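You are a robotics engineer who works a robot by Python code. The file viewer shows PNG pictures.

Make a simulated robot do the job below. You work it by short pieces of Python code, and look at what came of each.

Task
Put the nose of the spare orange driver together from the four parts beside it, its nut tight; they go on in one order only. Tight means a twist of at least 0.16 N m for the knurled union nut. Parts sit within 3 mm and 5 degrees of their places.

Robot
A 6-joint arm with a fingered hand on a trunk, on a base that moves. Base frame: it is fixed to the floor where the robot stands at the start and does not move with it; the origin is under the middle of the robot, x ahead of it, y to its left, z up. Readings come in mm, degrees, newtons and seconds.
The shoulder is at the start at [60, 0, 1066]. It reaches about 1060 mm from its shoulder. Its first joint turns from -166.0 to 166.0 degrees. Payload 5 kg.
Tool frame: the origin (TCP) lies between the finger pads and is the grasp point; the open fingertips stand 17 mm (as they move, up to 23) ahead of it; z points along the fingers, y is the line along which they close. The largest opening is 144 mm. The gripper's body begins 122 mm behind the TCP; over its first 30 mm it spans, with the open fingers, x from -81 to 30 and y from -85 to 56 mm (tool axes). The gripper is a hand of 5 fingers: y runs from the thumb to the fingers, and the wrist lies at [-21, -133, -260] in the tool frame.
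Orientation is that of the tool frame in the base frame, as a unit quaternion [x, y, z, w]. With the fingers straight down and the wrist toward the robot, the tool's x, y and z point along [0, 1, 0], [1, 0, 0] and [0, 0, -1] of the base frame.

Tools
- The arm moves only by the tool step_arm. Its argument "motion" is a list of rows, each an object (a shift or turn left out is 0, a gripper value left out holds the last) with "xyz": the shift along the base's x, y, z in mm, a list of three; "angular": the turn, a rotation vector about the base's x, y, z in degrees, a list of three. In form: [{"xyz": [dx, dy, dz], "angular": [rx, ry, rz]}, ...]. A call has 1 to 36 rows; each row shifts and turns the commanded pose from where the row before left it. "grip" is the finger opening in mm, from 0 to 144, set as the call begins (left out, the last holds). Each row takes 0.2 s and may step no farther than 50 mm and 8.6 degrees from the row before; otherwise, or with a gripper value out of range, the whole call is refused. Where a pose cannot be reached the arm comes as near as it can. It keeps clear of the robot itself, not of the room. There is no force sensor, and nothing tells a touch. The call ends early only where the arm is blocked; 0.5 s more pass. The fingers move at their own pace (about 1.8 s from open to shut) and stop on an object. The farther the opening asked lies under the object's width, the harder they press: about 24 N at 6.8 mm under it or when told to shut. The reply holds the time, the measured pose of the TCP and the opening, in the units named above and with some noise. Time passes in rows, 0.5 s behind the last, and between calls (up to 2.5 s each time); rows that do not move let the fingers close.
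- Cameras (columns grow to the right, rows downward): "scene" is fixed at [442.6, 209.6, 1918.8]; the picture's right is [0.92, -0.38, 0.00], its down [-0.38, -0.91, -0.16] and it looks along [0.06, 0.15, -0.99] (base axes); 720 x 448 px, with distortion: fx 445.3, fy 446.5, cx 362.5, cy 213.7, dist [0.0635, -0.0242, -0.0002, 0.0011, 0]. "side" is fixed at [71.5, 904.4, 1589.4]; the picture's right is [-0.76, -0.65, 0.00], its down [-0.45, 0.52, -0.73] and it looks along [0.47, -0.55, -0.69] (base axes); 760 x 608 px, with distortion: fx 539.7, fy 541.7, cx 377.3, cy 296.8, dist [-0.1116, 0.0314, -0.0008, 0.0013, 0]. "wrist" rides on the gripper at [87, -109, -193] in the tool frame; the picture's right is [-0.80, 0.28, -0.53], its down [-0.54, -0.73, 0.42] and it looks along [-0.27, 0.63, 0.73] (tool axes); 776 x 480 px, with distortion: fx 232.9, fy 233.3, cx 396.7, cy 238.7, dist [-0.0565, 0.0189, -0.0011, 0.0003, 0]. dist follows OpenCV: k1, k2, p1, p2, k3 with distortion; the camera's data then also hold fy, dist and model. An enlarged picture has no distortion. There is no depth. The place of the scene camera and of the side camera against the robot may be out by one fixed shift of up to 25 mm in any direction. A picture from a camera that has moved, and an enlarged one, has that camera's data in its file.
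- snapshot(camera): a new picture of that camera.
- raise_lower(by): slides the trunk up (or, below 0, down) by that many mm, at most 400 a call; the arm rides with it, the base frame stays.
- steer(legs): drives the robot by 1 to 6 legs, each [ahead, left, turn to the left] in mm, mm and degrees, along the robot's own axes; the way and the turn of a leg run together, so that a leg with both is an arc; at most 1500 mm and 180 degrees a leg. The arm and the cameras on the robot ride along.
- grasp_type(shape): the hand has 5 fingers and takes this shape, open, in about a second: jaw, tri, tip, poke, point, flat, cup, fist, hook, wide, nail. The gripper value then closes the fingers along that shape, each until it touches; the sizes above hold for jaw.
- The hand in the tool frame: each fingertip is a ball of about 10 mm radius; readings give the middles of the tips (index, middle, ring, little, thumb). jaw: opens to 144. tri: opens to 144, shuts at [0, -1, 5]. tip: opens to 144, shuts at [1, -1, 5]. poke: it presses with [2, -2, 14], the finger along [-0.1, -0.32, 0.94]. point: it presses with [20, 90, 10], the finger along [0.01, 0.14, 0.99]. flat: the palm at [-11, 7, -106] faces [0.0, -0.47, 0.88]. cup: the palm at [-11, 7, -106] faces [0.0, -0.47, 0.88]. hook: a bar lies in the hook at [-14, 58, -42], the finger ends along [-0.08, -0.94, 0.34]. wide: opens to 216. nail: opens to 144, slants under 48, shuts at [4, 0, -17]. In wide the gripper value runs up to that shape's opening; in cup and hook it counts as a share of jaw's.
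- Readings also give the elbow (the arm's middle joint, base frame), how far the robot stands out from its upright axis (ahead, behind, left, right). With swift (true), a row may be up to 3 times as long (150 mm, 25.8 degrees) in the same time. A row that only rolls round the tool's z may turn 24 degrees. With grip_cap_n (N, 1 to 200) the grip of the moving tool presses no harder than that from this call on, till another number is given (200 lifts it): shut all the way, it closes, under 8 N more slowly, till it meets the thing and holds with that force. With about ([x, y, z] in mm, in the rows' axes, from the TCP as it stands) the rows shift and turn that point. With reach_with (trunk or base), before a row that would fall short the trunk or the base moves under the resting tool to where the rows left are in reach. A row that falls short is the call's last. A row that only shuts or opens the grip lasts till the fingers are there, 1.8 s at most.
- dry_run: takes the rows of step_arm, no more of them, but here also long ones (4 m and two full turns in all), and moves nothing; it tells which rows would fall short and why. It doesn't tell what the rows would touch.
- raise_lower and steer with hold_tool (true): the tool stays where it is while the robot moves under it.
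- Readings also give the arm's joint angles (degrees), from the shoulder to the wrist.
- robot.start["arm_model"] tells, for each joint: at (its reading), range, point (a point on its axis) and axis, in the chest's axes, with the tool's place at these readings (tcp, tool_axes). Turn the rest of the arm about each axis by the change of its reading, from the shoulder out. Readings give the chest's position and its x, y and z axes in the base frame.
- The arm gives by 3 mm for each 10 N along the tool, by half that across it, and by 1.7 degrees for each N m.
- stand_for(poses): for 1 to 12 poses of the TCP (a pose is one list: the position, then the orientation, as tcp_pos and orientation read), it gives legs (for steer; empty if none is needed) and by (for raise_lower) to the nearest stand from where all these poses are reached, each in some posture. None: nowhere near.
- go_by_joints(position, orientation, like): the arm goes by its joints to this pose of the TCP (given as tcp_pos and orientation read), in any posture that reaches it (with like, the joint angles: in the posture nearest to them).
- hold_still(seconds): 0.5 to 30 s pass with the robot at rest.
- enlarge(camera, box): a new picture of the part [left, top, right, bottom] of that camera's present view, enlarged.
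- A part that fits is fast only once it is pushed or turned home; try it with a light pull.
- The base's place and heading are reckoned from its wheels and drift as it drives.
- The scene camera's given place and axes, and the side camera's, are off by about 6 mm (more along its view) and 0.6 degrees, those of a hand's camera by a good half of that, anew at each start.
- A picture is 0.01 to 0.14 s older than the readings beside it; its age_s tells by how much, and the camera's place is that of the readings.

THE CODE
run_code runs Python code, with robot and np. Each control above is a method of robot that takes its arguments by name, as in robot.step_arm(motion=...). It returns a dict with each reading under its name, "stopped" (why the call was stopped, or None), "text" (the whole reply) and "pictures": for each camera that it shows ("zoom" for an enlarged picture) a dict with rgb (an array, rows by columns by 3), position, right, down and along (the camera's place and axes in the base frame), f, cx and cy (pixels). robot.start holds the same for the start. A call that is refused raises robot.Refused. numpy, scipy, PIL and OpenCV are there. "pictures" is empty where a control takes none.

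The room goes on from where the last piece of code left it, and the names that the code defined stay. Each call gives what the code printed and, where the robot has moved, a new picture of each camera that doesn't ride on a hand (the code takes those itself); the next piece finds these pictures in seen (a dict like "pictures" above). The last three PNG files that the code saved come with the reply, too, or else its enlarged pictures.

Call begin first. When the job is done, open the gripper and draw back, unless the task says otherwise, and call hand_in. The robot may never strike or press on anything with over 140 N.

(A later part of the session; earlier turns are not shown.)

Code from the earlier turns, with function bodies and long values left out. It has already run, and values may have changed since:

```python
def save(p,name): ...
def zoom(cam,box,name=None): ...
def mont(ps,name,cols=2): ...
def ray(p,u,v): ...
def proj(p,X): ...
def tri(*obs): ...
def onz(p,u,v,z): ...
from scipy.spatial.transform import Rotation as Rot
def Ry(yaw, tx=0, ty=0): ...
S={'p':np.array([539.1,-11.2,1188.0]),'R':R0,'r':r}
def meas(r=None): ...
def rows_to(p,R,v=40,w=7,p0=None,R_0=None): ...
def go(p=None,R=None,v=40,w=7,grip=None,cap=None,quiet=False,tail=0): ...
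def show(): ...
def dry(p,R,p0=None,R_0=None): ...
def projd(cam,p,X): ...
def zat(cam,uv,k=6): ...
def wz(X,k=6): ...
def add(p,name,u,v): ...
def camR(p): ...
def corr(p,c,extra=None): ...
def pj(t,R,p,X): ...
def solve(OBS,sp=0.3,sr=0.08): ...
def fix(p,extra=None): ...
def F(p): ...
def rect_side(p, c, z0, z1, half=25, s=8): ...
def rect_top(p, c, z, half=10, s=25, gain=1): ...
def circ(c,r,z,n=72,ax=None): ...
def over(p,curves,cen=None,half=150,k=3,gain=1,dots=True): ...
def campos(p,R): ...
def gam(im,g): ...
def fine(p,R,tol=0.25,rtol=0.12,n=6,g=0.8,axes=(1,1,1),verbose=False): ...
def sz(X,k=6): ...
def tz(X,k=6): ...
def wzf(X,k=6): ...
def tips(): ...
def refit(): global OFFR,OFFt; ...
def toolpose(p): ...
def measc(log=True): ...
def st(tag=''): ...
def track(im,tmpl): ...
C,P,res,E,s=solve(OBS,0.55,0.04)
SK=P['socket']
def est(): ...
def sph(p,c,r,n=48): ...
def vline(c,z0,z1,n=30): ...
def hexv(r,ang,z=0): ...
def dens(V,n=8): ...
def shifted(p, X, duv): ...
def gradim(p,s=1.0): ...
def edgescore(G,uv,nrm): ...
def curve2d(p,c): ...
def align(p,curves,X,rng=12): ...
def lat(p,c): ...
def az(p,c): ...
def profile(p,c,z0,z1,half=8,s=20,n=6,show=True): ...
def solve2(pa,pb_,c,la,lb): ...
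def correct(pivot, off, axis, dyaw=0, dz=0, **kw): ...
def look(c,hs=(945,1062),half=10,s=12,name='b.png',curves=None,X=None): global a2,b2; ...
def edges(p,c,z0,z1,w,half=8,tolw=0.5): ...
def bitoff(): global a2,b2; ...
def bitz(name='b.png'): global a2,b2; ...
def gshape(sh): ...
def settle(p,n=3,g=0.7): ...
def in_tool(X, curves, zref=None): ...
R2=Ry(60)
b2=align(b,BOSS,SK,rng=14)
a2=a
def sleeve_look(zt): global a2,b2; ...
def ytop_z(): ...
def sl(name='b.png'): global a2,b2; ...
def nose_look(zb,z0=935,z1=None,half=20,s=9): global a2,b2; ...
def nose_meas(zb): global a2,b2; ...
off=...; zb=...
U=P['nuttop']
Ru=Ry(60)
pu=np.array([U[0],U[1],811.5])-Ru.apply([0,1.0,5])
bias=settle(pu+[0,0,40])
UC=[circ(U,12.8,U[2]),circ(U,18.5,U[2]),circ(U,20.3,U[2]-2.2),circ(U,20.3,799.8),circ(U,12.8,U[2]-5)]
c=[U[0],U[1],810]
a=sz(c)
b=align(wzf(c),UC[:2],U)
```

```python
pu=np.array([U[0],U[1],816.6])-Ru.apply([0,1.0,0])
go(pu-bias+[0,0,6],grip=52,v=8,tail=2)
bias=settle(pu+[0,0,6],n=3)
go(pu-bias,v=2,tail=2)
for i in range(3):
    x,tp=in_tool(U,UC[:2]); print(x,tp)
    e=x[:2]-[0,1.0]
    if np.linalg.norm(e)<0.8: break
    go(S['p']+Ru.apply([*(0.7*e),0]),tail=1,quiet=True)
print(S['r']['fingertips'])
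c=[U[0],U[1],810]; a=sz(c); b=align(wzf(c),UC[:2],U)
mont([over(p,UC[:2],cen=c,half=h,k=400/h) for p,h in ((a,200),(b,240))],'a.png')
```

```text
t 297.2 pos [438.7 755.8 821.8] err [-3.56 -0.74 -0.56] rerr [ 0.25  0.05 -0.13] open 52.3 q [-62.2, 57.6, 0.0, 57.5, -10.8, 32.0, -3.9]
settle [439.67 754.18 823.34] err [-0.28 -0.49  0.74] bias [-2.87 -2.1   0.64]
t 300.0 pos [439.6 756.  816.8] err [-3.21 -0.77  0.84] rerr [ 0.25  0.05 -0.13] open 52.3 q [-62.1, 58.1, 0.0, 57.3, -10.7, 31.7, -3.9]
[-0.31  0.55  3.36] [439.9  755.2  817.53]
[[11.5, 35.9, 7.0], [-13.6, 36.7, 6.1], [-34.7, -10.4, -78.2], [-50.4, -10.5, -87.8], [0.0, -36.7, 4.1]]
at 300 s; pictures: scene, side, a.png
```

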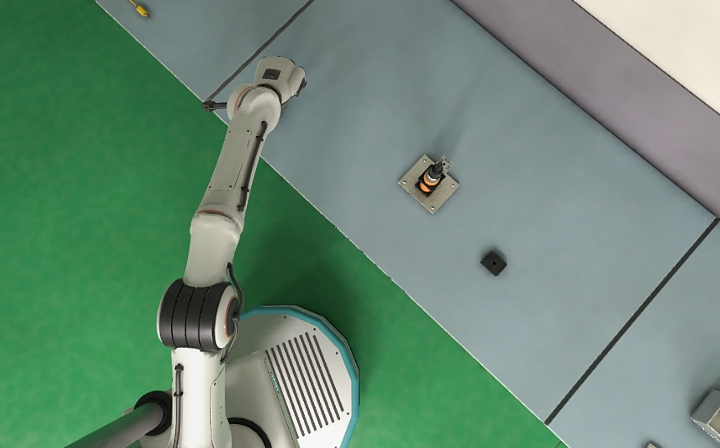

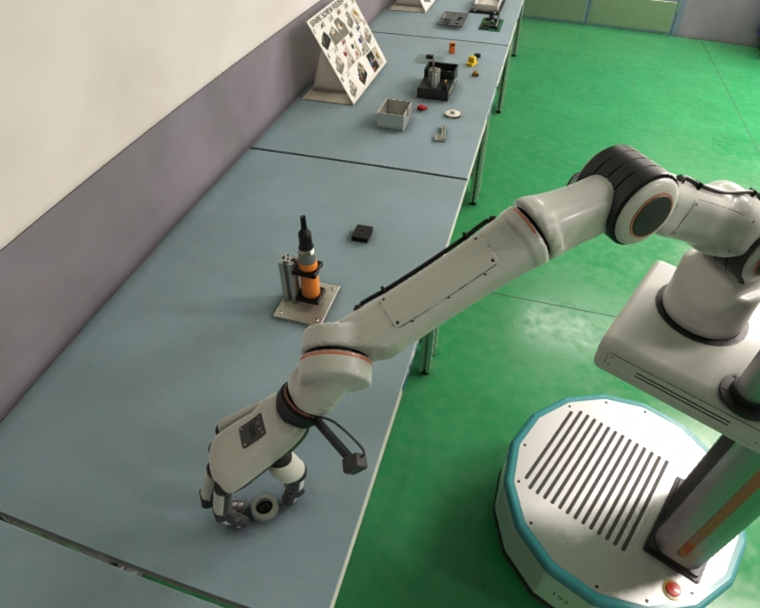

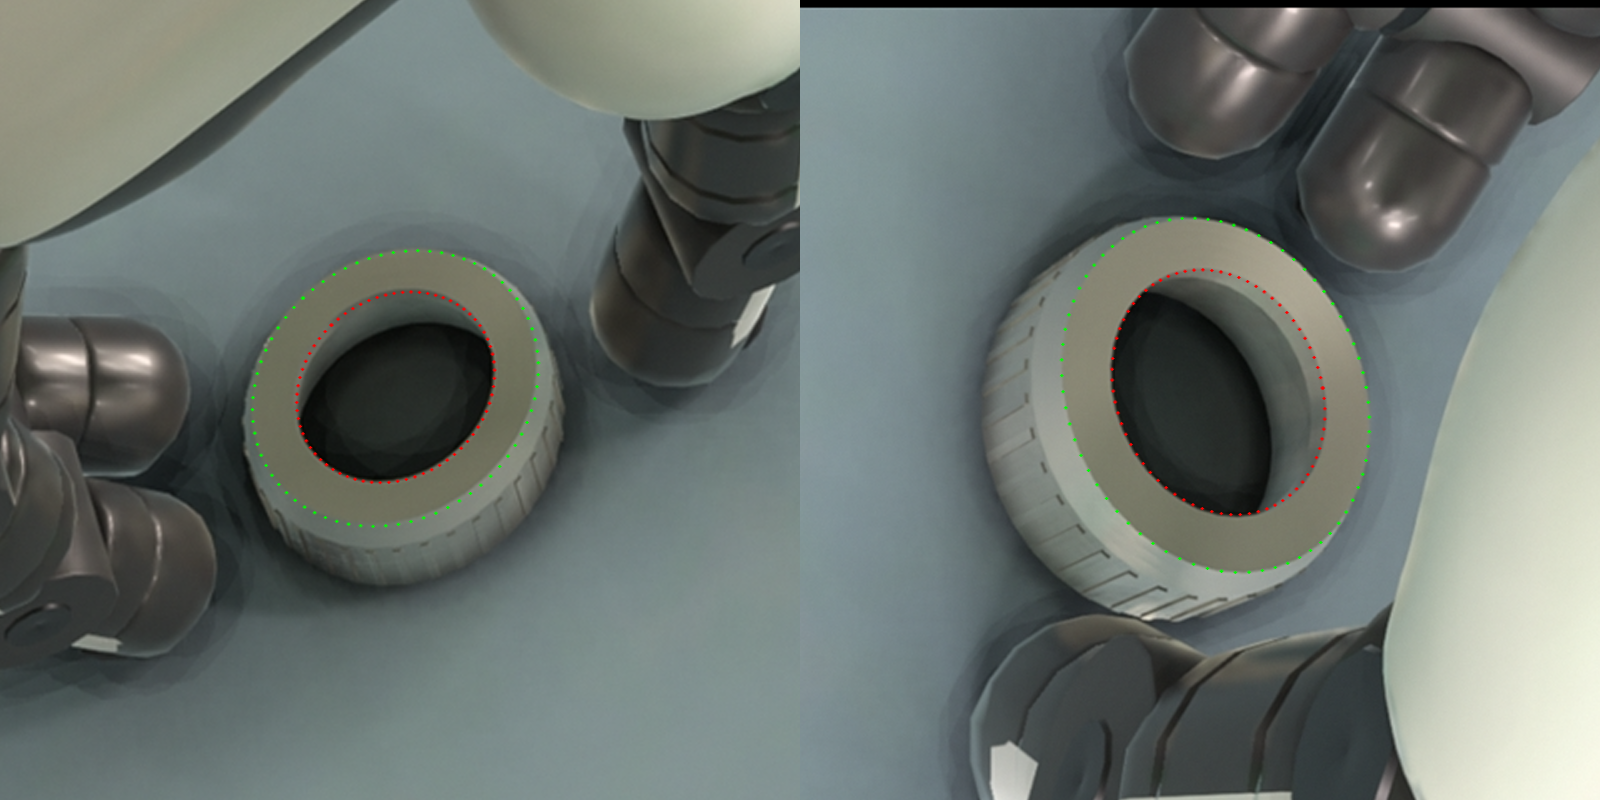

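```python
for i in range(2):
    go(S['p']+[0,0,-1.0],tail=1,quiet=True); print(est()[0],est()[0]-S['p'],S['r']['fingertips'][0],S['r']['fingertips'][4])
go(grip=0,cap=7,tail=9)
print(S['r']['fingertips'])
go(grip=0,cap=10,tail=3)
ims=[]
c=[U[0],U[1],810]; a=sz(c); b=align(wzf(c),UC[:2],U)
ims+=[over(p,UC[:2],cen=c,half=h,k=300/h) for p,h in ((a,200),(b,240))]
go(S['p']+[0,0,10],v=2,tail=2)
print(S['r']['fingertips'])
UC2=[x+[0,0,9] for x in UC]
c=[U[0],U[1],819]; a=sz(c); b=align(wzf(c),UC2[:2],U)
ims+=[over(p,UC2[:2],cen=c,half=h,k=300/h) for p,h in ((a,200),(b,240))]
mont(ims,'a.png')
```

```text
[440.2  755.73 817.33] [-2.62 -1.04  2.36] [11.5, 35.9, 7.0] [0.0, -36.7, 4.1]
[439.83 755.43 817.75] [-2.98 -1.34  3.79] [11.5, 35.9, 7.0] [-0.1, -36.8, 5.2]
t 304.2 pos [439.3 755.9 816.6] err [-3.51 -0.87  2.64] rerr [ 0.03  0.11 -0.02] open 32.5 q [-62.1, 58.3, 0.0, 56.9, -10.7, 32.2, -4.1]
[[12.6, 24.2, 4.8], [-13.0, 24.3, 6.3], [-34.3, -7.0, -93.7], [-52.8, -7.6, -100.1], [-1.0, -29.1, 3.9]]
t 305.1 pos [439.3 756.1 816.6] err [-3.51 -0.67  2.64] rerr [ 0.03  0.11 -0.02] open 31.1 q [-62.2, 58.3, 0.0, 56.9, -10.7, 32.1, -4.1]
t 306.6 pos [440.8 757.  825. ] err [-2.01  0.23  1.04] rerr [0.25 0.05 0.09] open 31.2 q [-62.1, 57.6, 0.0, 57.2, -10.9, 32.3, -4.1]
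[[12.6, 24.2, 4.8], [-13.0, 23.5, 5.7], [-35.4, -6.0, -93.7], [-52.8, -7.6, -100.1], [-1.0, -29.1, 3.9]]
at 307 s; pictures: scene, side, a.png
```

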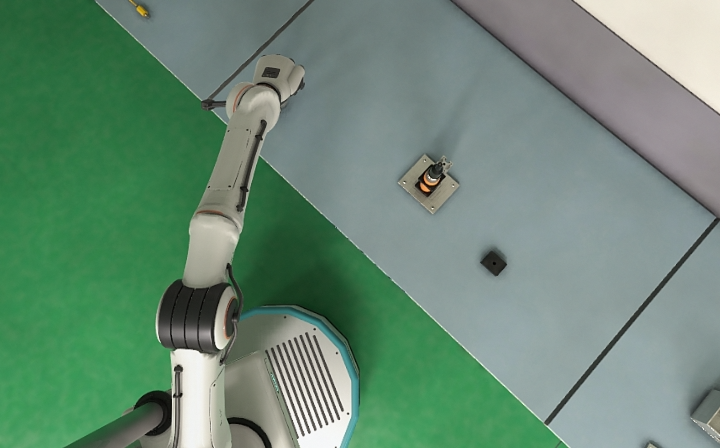

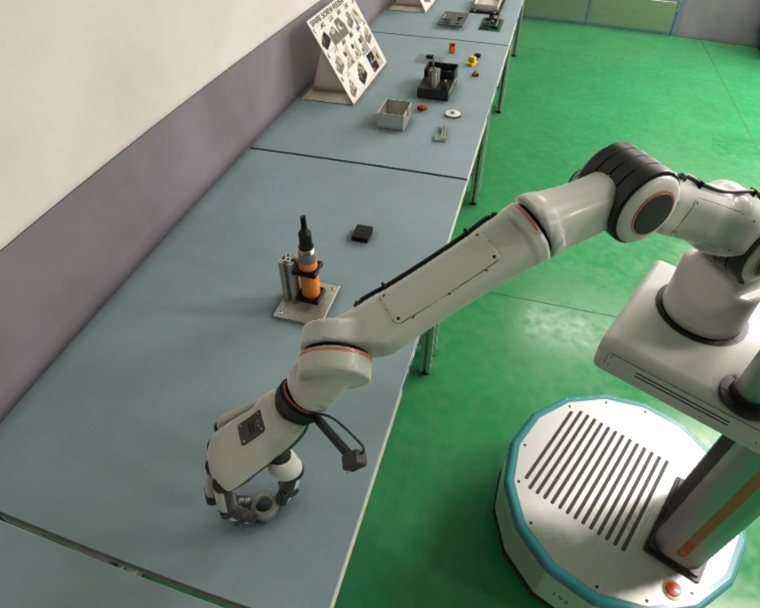

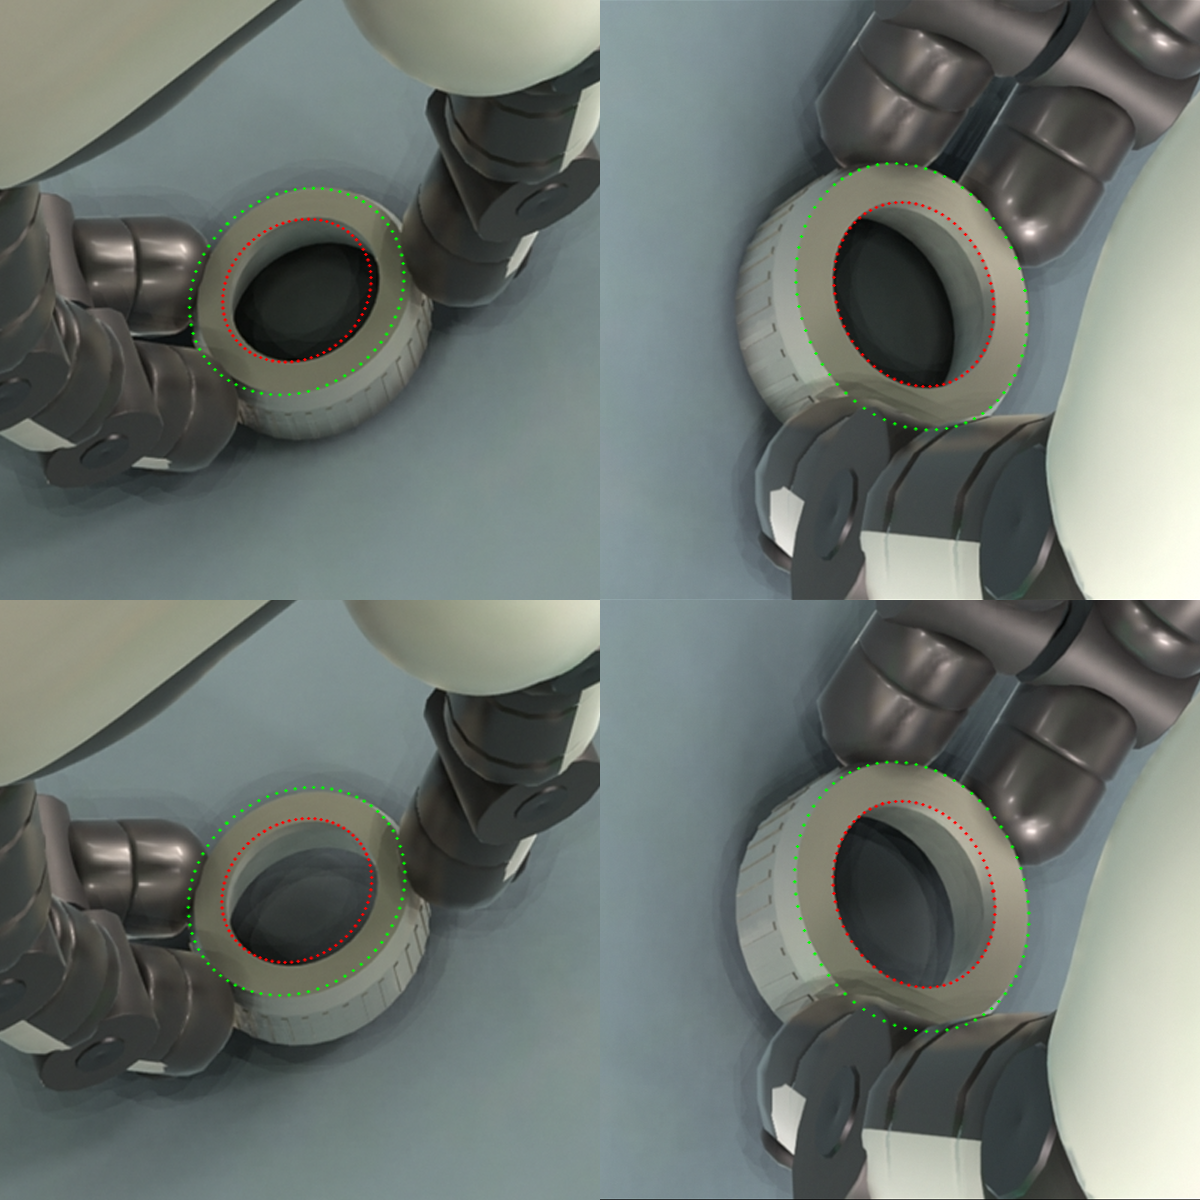

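```python
pd=np.array([SK[0],SK[1],960.])
for ya in (80,90,100,110,-40,-50,-60,-70):
    rows=rows_to([SK[0],SK[1],1060],Ry(60),400,30)+rows_to(pd,Ry(60),400,30,np.array([SK[0],SK[1],1060]),Ry(60))+rows_to(pd,Ry(ya),400,15,pd,Ry(60))
    print(ya,robot.dry_run(motion=rows)['text'].split('fingertips')[0][:200].strip())
go([S['p'][0],S['p'][1],900],v=10)
assert S['r']['opening']>27
go([S['p'][0],S['p'][1],1075],v=18)
p4=np.array([SK[0],SK[1],1031])-R2.apply([-0.3,-0.8,17])-[-1.2,-0.3,1.5]
go([p4[0],p4[1],1075],R2,v=18,w=3)
go(p4,v=6,tail=2)
print(S['r']['fingertips'])
NOSE=[circ(SK,12.4,981.2),circ(SK,14.4,951.6)]
c=np.array([SK[0],SK[1],1020]); a2=sz(c); b2=align(wzf(c),NOSE,SK); print(b2['duv'])
mont([gam(rect_side(p,SK,950,1075,26,8),1.3) for p in (a2,b2)],'b.png')
```

```text
80 every row is in reach
90 every row is in reach
100 every row is in reach
110 every row is in reach
-40 every row is in reach
-50 every row is in reach
-60 every row is in reach
-70 would fall short: row 12 (row 12: the arm is stretched; short by 1.0 mm and 6.0 degrees; the last pose is in reach with the trunk moved by 100.0 mm; with reach_with the robot looks for a place from wh
t 308.6 pos [441.6 755.2 899.8] err [-1.21 -1.57 -0.2 ] rerr [0.25 0.05 0.09] open 31.2 q [-62.1, 52.7, 0.0, 55.0, -12.6, 40.6, -6.9]
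t 311.1 pos [ 441.4  758.8 1075.6] err [-1.41  2.03  0.6 ] rerr [0.36 0.02 0.09] open 31.2 q [-62.1, 53.2, 0.0, 29.6, -20.8, 70.3, -16.8]
t 316.5 pos [ 697.8  397.1 1074.7] err [-3.44  0.66 -0.3 ] rerr [-0.16  0.28 -0.02] open 29.9 q [-24.6, 35.3, 0.0, 59.6, 6.8, 66.0, -61.9]
t 318.3 pos [ 697.5  396.8 1045.8] err [-3.74  0.36 -0.7 ] rerr [-0.19  0.17 -0.13] open 29.8 q [-24.6, 35.1, 0.0, 63.6, 9.3, 61.8, -62.6]
[[12.8, 22.9, 5.8], [-12.4, 22.6, 4.9], [-35.4, -6.0, -93.7], [-52.8, -7.6, -100.1], [-0.7, -28.1, 4.0]]
[2.2 0.6]
at 318 s; pictures: scene, side, b.png
```

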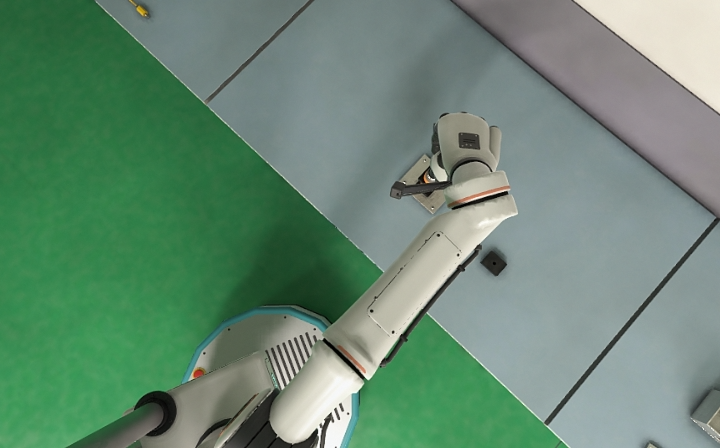

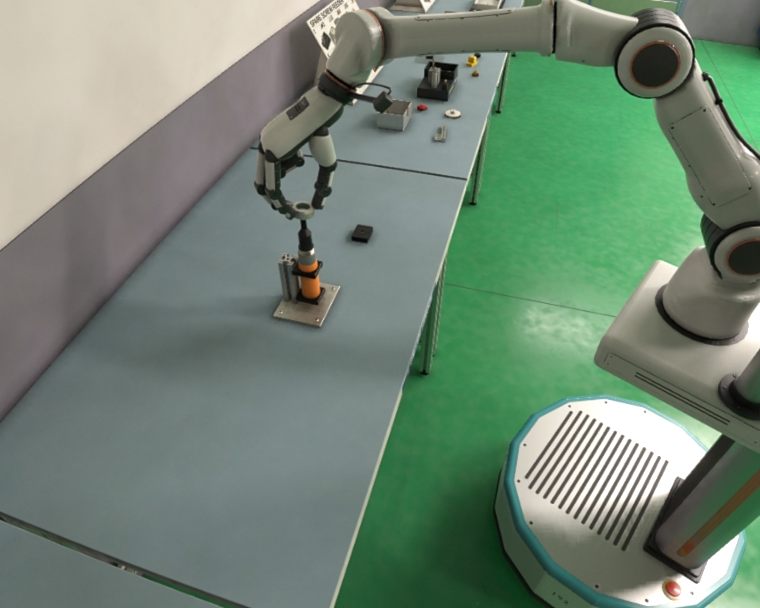

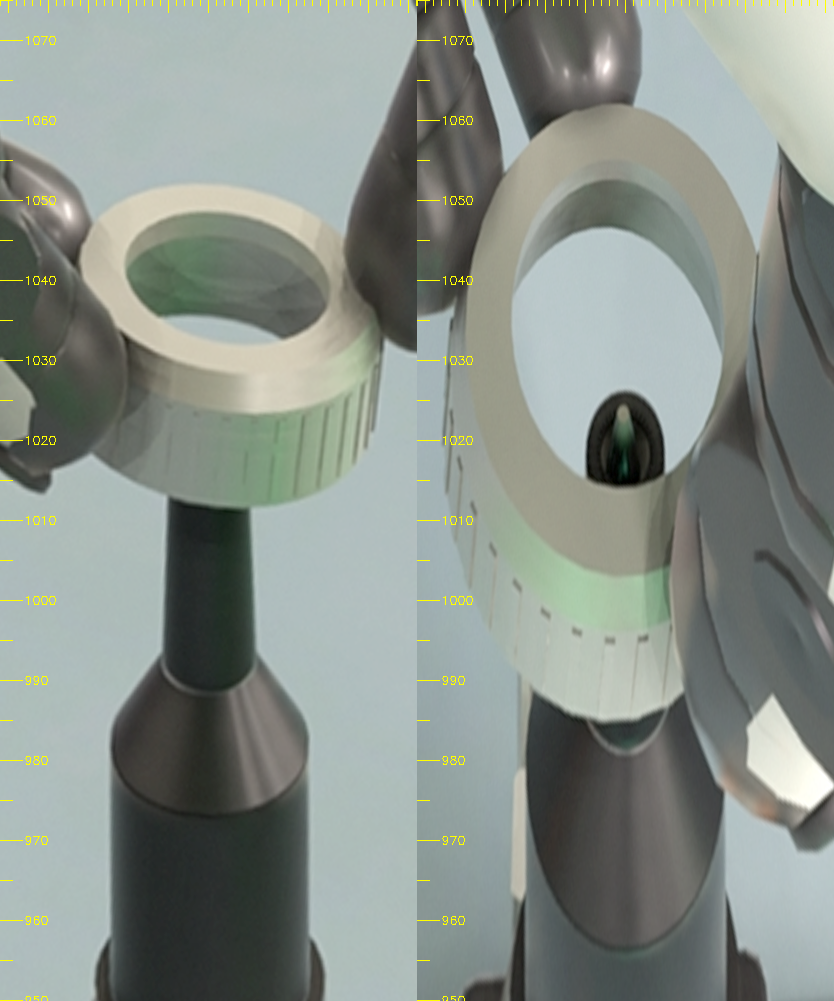

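```python
off=solve2(a2,b2,SK,2.3,-1.0); print(off)
go(S['p']+[-off[0],-off[1],-38],v=6,tail=1)
from scipy.optimize import minimize
def ring(x,r,h,n=72):
    R=Rot.from_rotvec([x[3],x[4],0],degrees=True); a=np.linspace(0,2*np.pi,n+1)
    return R.apply(np.c_[r*np.cos(a),r*np.sin(a),np.full(n+1,h)])+x[:3]
def nutcurves(x,p):
    out=[ring(x,12.8,0),ring(x,18.45,0)]
    c=ring(x,20.1,-14.2); d=p['position'][:2]-x[:2]; d/=np.linalg.norm(d)
    a=np.degrees(np.arctan2(d[1],d[0])); R=Rot.from_rotvec([x[3],x[4],0],degrees=True)
    t=np.radians(a+np.linspace(-70,70,29)); out.append(R.apply(np.c_[20.2*np.cos(t),20.2*np.sin(t),np.full(29,-14.2)])+x[:3])
    return out
def fitnut(ps,x0,starts=10,seed=0):
    rg=np.random.default_rng(seed); best=None
    Gs={s:[gradim(p,s) for p in ps] for s in (3,1.0)}
    def cost(x,s):
        t=0
        for p,G in zip(ps,Gs[s]):
            mn=[curve2d(p,c) for c in nutcurves(x,p)]
            t+=edgescore(G,np.vstack([m[0] for m in mn]),np.vstack([m[1] for m in mn])).mean()
        return -t
    for k in range(starts):
        x=np.array(x0,float)+(k>0)*rg.normal(size=5)*[1,1,1.5,2.5,2.5]
        for s,st_ in ((3,1.0),(1.0,0.3)):
            r=minimize(cost,x,args=(s,),method='Nelder-Mead',options=dict(initial_simplex=np.vstack([x,x+np.diag([1,1,1,2,2])*st_]),xatol=0.02,fatol=1e-4,maxfev=400)); x=r.x
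        if best is None or r.fun<best.fun: best=r
    return best.x,best.fun
def nut_look(x0,curves=None,starts=8,name='b.png'):
    global a2,b2
    c=np.array([SK[0],SK[1],x0[2]-5]); a2=sz(c); b2=align(wzf(c),curves or NOSE,SK)
    x,f=fitnut([a2,b2],x0,starts)
    mont([over(p,nutcurves(x,p),cen=c,half=h,k=380/h) for p,h in ((a2,130),(b2,230))],name)
    print('cmd',S['p'],'duv',b2['duv'],'nut off',x[:2]-SK[:2],'top',round(x[2],2),'tilt',x[3:],round(f,3),'open',S['r']['opening']); return x
NOSE=[circ(SK,4.9,1019),circ(SK,3,1019),circ(SK,14.4,951.6)]
xn=nut_look([SK[0],SK[1],1003,4,-4],starts=14)
```

```text
[-3.31 -0.2 ]
t 320.0 pos [ 701.3  396.1 1008.6] err [-3.25 -0.54  0.1 ] rerr [ 0.25  0.05 -0.02] open 29.4 q [-24.3, 36.5, 0.0, 66.9, 13.0, 56.8, -64.3]
cmd [ 704.55  396.64 1008.5 ] duv [-0.  -2.4] nut off [0.38 0.59] top 1003.53 tilt [ 4.05 -5.32] -1.903 open 29.4
at 320 s; pictures: scene, side, b.png
```

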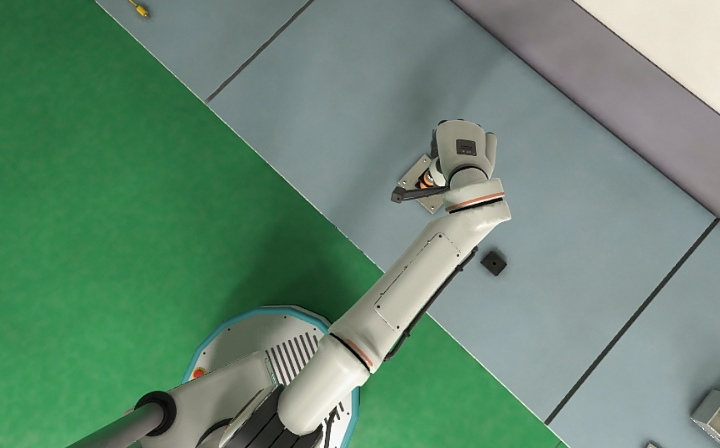

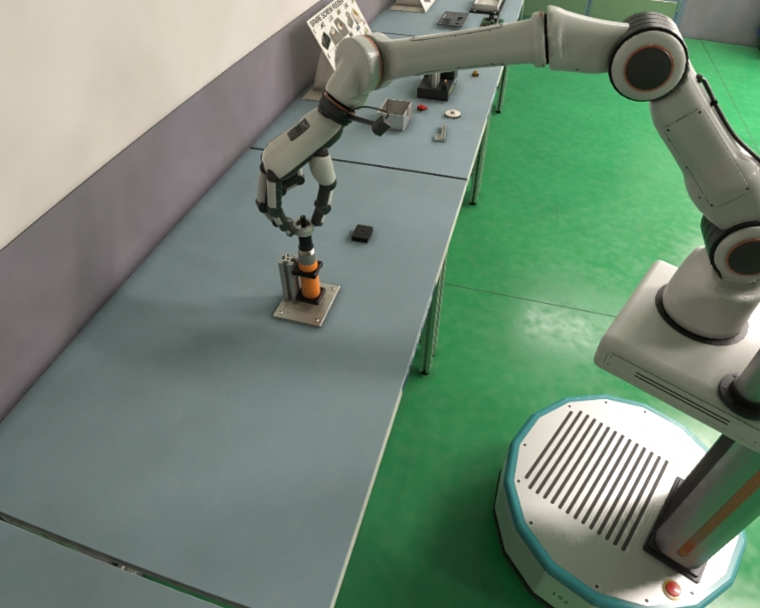

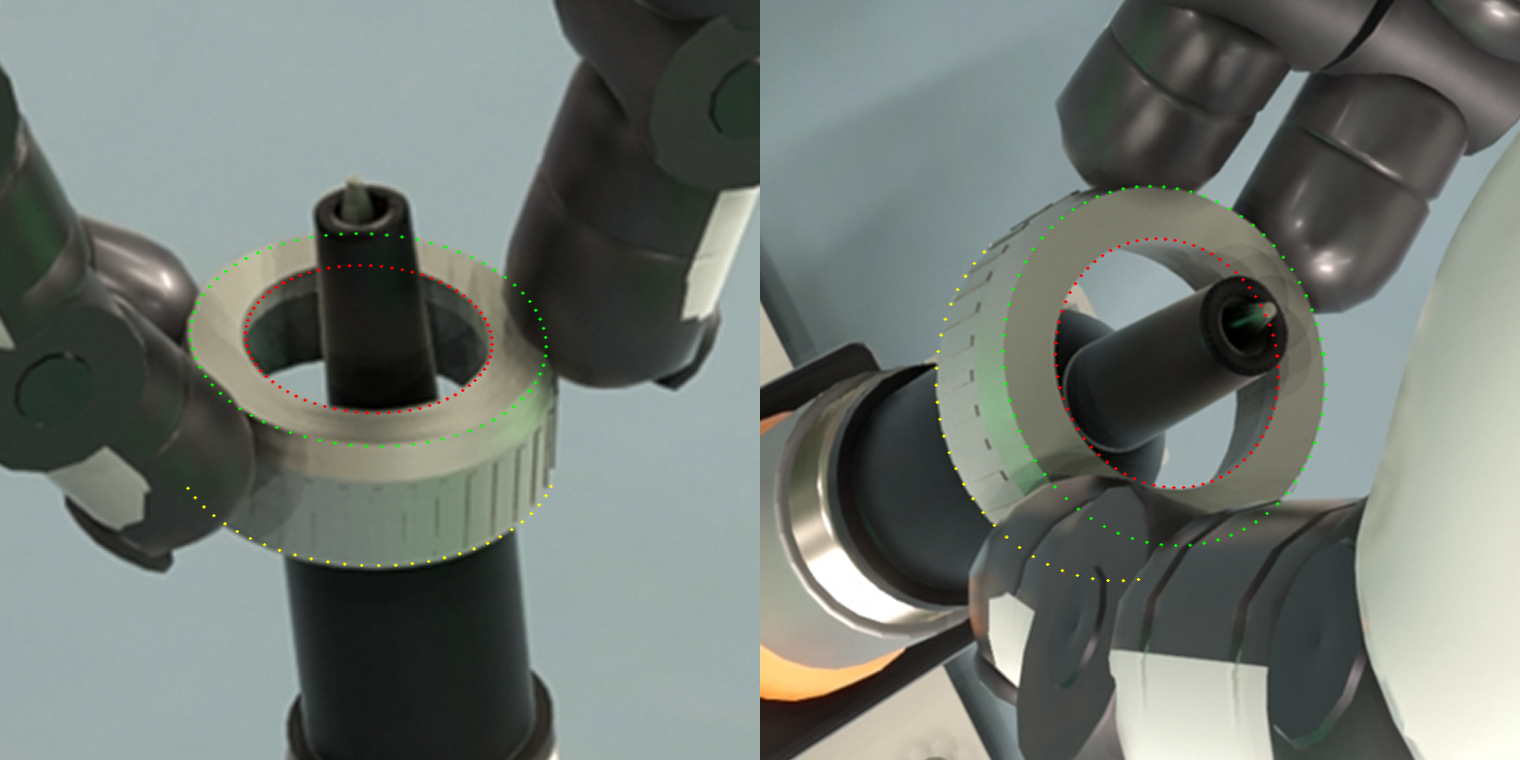

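```python
def nutaxis(x): return Rot.from_rotvec([x[3],x[4],0],degrees=True).apply([0,0,1])
correct(xn[:3],xn[:2]-SK[:2],nutaxis(xn),dz=-12,v=3,w=1.5,tail=1,quiet=True)
xn=nut_look([SK[0],SK[1],991.5,0,0])
correct(xn[:3],0.7*(xn[:2]-SK[:2]),nutaxis(xn),dz=-5,v=2,w=1.5,tail=1,quiet=True)
xn=nut_look([SK[0],SK[1],xn[2]-5,0,0])
```

```text
cmd [704.6  396.38 996.02] duv [-2.4  1.6] nut off [-3.25 -3.19] top 987.48 tilt [10.3  -9.94] -1.678 open 21.0
cmd [708.15 399.93 988.65] duv [-5.   8.4] nut off [-1.28 -3.27] top 987.18 tilt [9.8  2.93] -1.883 open 21.4
at 324 s; pictures: scene, side, b.png
```

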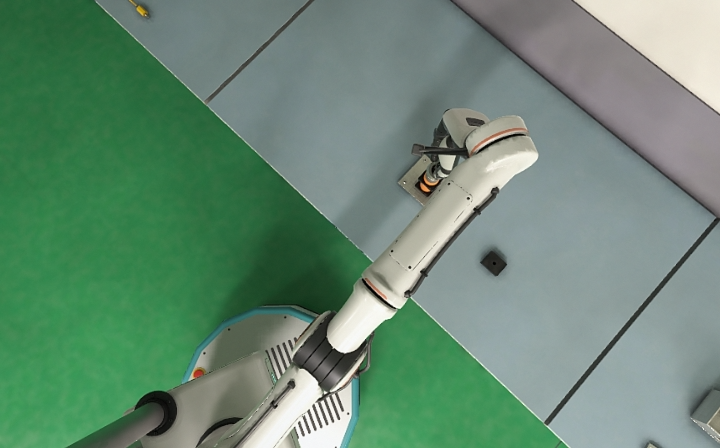

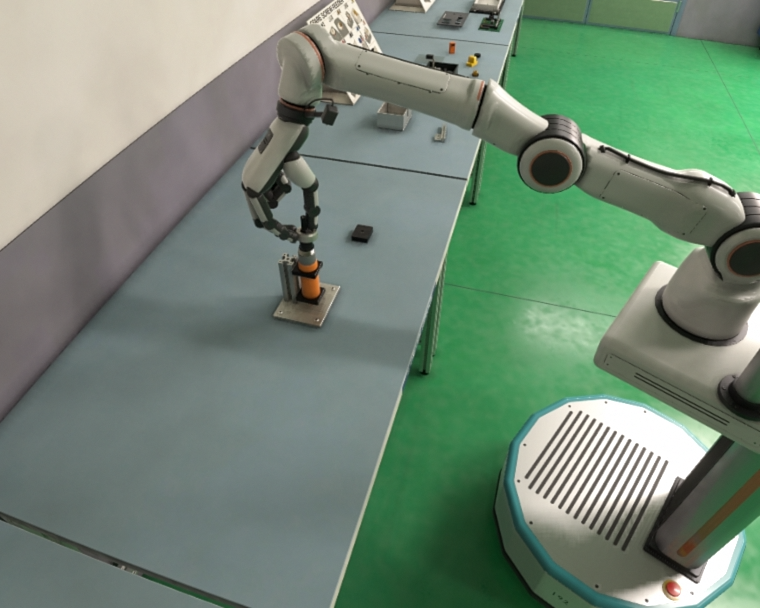

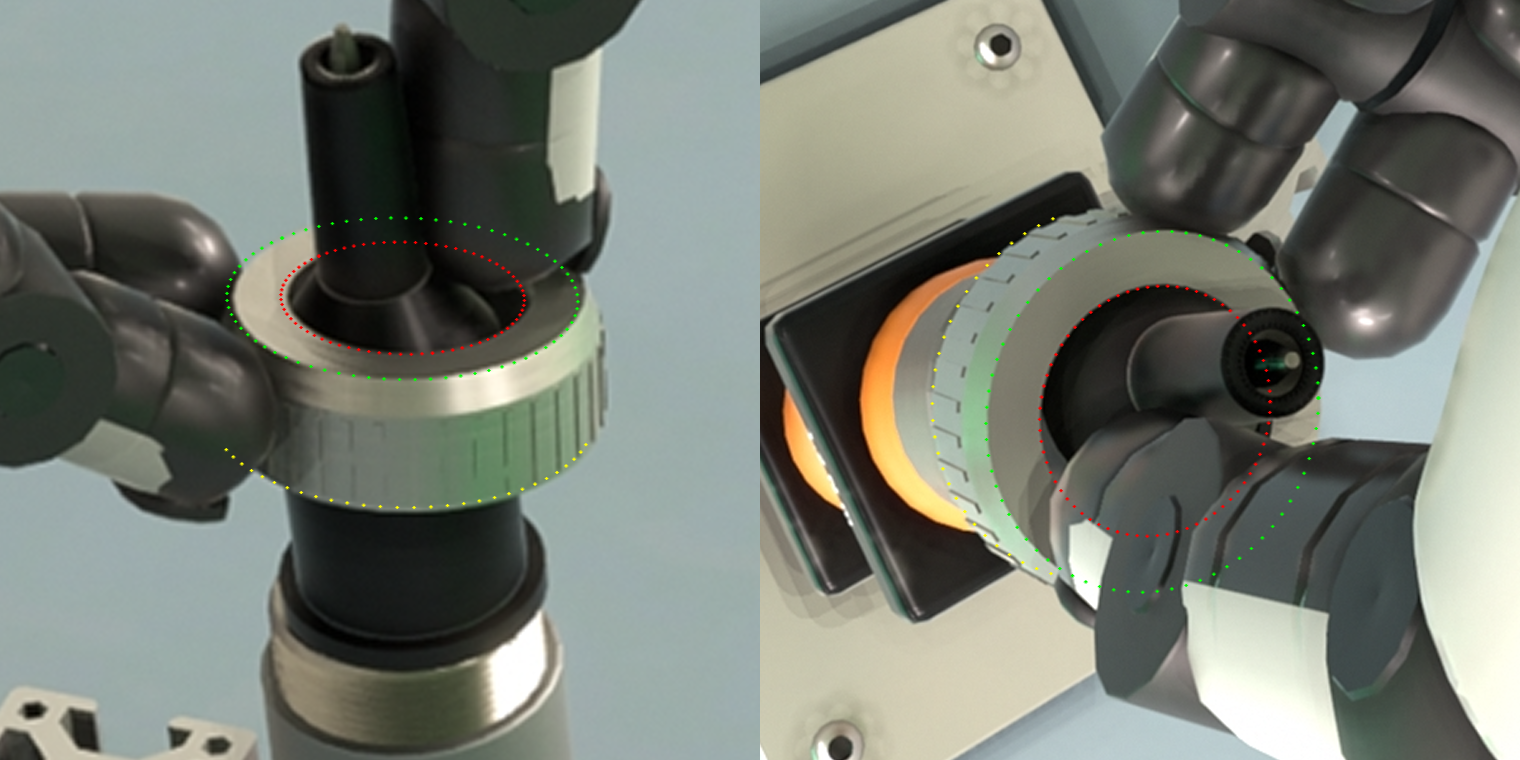

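```python
print(S['r']['fingertips'],est()[0]-S['p'],(S['R']*R2.inv()).as_rotvec(degrees=True))
ims=[]
c=np.array([SK[0],SK[1],975])
for g,cap in [(0,3),(25,3),(30,3),(50,10)]:
    go(grip=g,cap=cap,tail=3); print(S['r']['fingertips'])
    ims.append(over(sz(c),[circ(SK,0.1,949)],cen=c,half=160,k=2))
mont(ims,'a.png')
```

```text
[[11.2, 19.0, 4.4], [-11.9, 16.5, 4.4], [-35.7, -6.1, -93.1], [-52.3, -7.2, -99.7], [0.8, -20.8, 3.1]] [-1.93 -1.98  6.9 ] [-14.23  15.15  -0.13]
t 325.4 pos [705.8 398.5 993.3] err [-2.35 -1.43  4.65] rerr [ 1.86 -1.64 -0.33] open 20.4 q [-26.6, 67.3, 0.0, 11.8, -18.5, 105.0, -63.3]
[[11.7, 20.2, 5.5], [-11.4, 18.5, 4.9], [-35.8, -8.0, -88.1], [-51.4, -9.8, -96.2], [-0.1, -21.5, 4.3]]
t 327.0 pos [704.3 397.8 991.2] err [-3.85 -2.13  2.55] rerr [ 1.79 -1.38 -0.38] open 25.7 q [-26.6, 67.4, 0.0, 12.0, -18.5, 105.0, -63.3]
[[12.5, 22.5, 6.0], [-12.2, 20.6, 4.4], [-35.8, -8.0, -88.1], [-51.4, -8.7, -95.4], [-0.2, -24.8, 4.4]]
t 328.2 pos [704.5 397.8 991.1] err [-3.65 -2.13  2.45] rerr [ 1.66 -1.46 -0.35] open 28.6 q [-26.6, 67.4, 0.0, 12.0, -18.4, 104.9, -63.3]
[[12.5, 23.6, 5.4], [-12.7, 23.1, 4.8], [-35.8, -8.0, -88.1], [-51.4, -8.7, -95.4], [-0.4, -25.0, 4.0]]
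t 329.8 pos [704.5 397.7 991. ] err [-3.65 -2.23  2.35] rerr [ 1.66 -1.46 -0.35] open 49.1 q [-26.6, 67.4, 0.0, 12.0, -18.5, 104.9, -63.3]
[[12.6, 34.9, 5.7], [-11.9, 34.6, 6.3], [-35.5, -9.7, -78.9], [-52.1, -12.1, -87.7], [-0.1, -35.7, 3.7]]
at 330 s; pictures: scene, side, a.png
```

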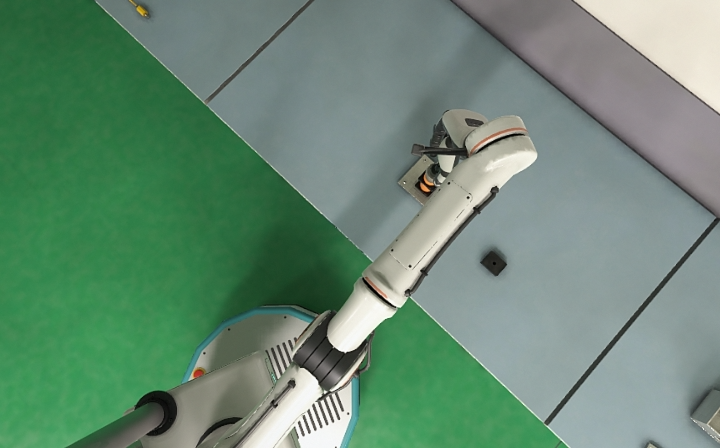

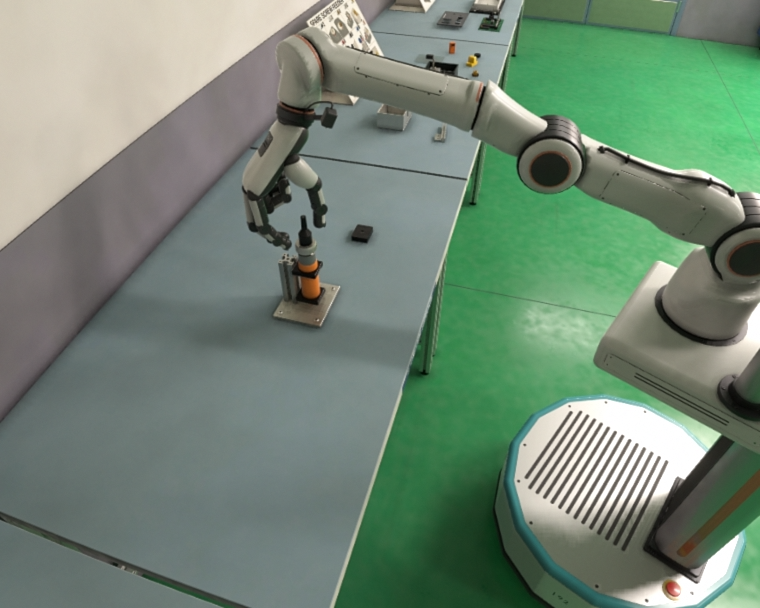

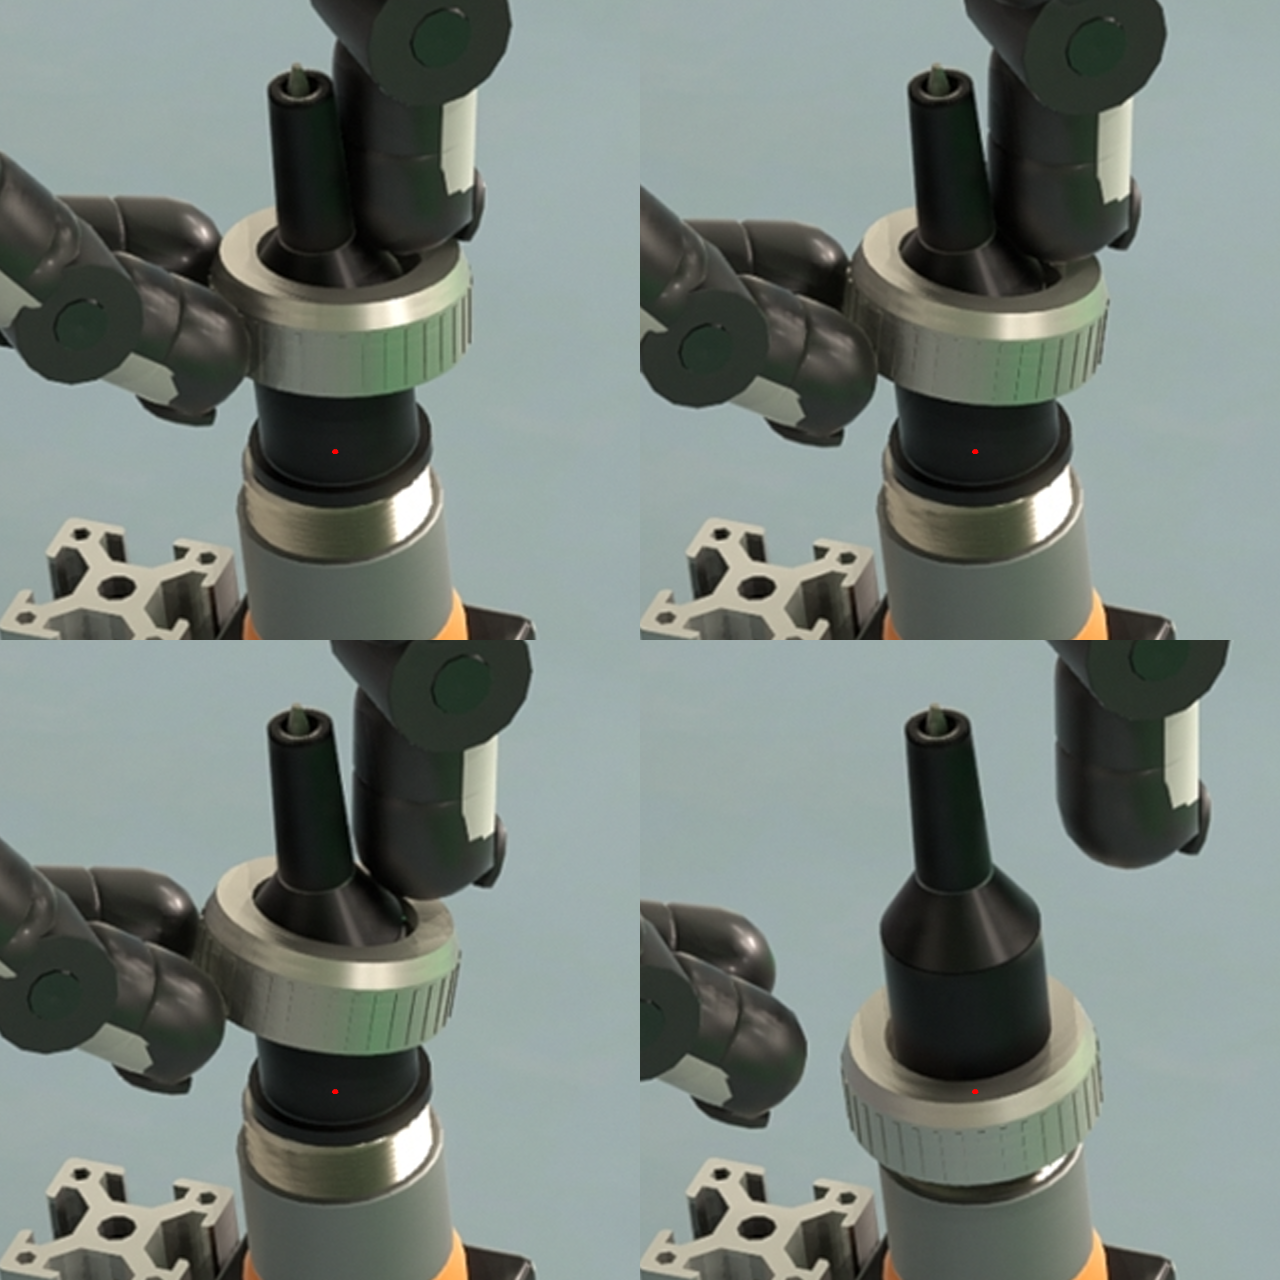

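```python
go(grip=72,tail=2,quiet=True)
go([SK[0]+2,SK[1],1005],R2,v=3,w=2.5,tail=2)
st()
NOSE=[circ(SK,4.9,1019),circ(SK,3,1019),circ(SK,12.4,981.2),circ(SK,5.9,991.2)]
xn=nut_look([SK[0],SK[1],959,0,0],starts=6,name='a.png')
mont([gam(rect_side(p,SK,915,1030,26,8),1.3) for p in (a2,b2)],'b.png')
```

```text
t 333.9 pos [ 696.4  394.6 1007.3] err [-5.5  -0.69  2.3 ] rerr [ 1.31 -1.3   0.09] open 68.6 q [-24.1, 34.1, 0.0, 71.6, 16.9, 52.8, -66.2]
 true [ 695.37  393.55 1005.87] -cmd [-6.52 -1.74  0.87] [ 1.42 -1.14 -0.07] read-true [1.03 1.05 1.43] open 68.6
cmd [ 701.9   395.29 1005.  ] duv [-5.4  7.2] nut off [0.01 0.31] top 961.33 tilt [0.23 0.4 ] -1.747 open 68.6
at 334 s; pictures: scene, side, a.png, b.png
```

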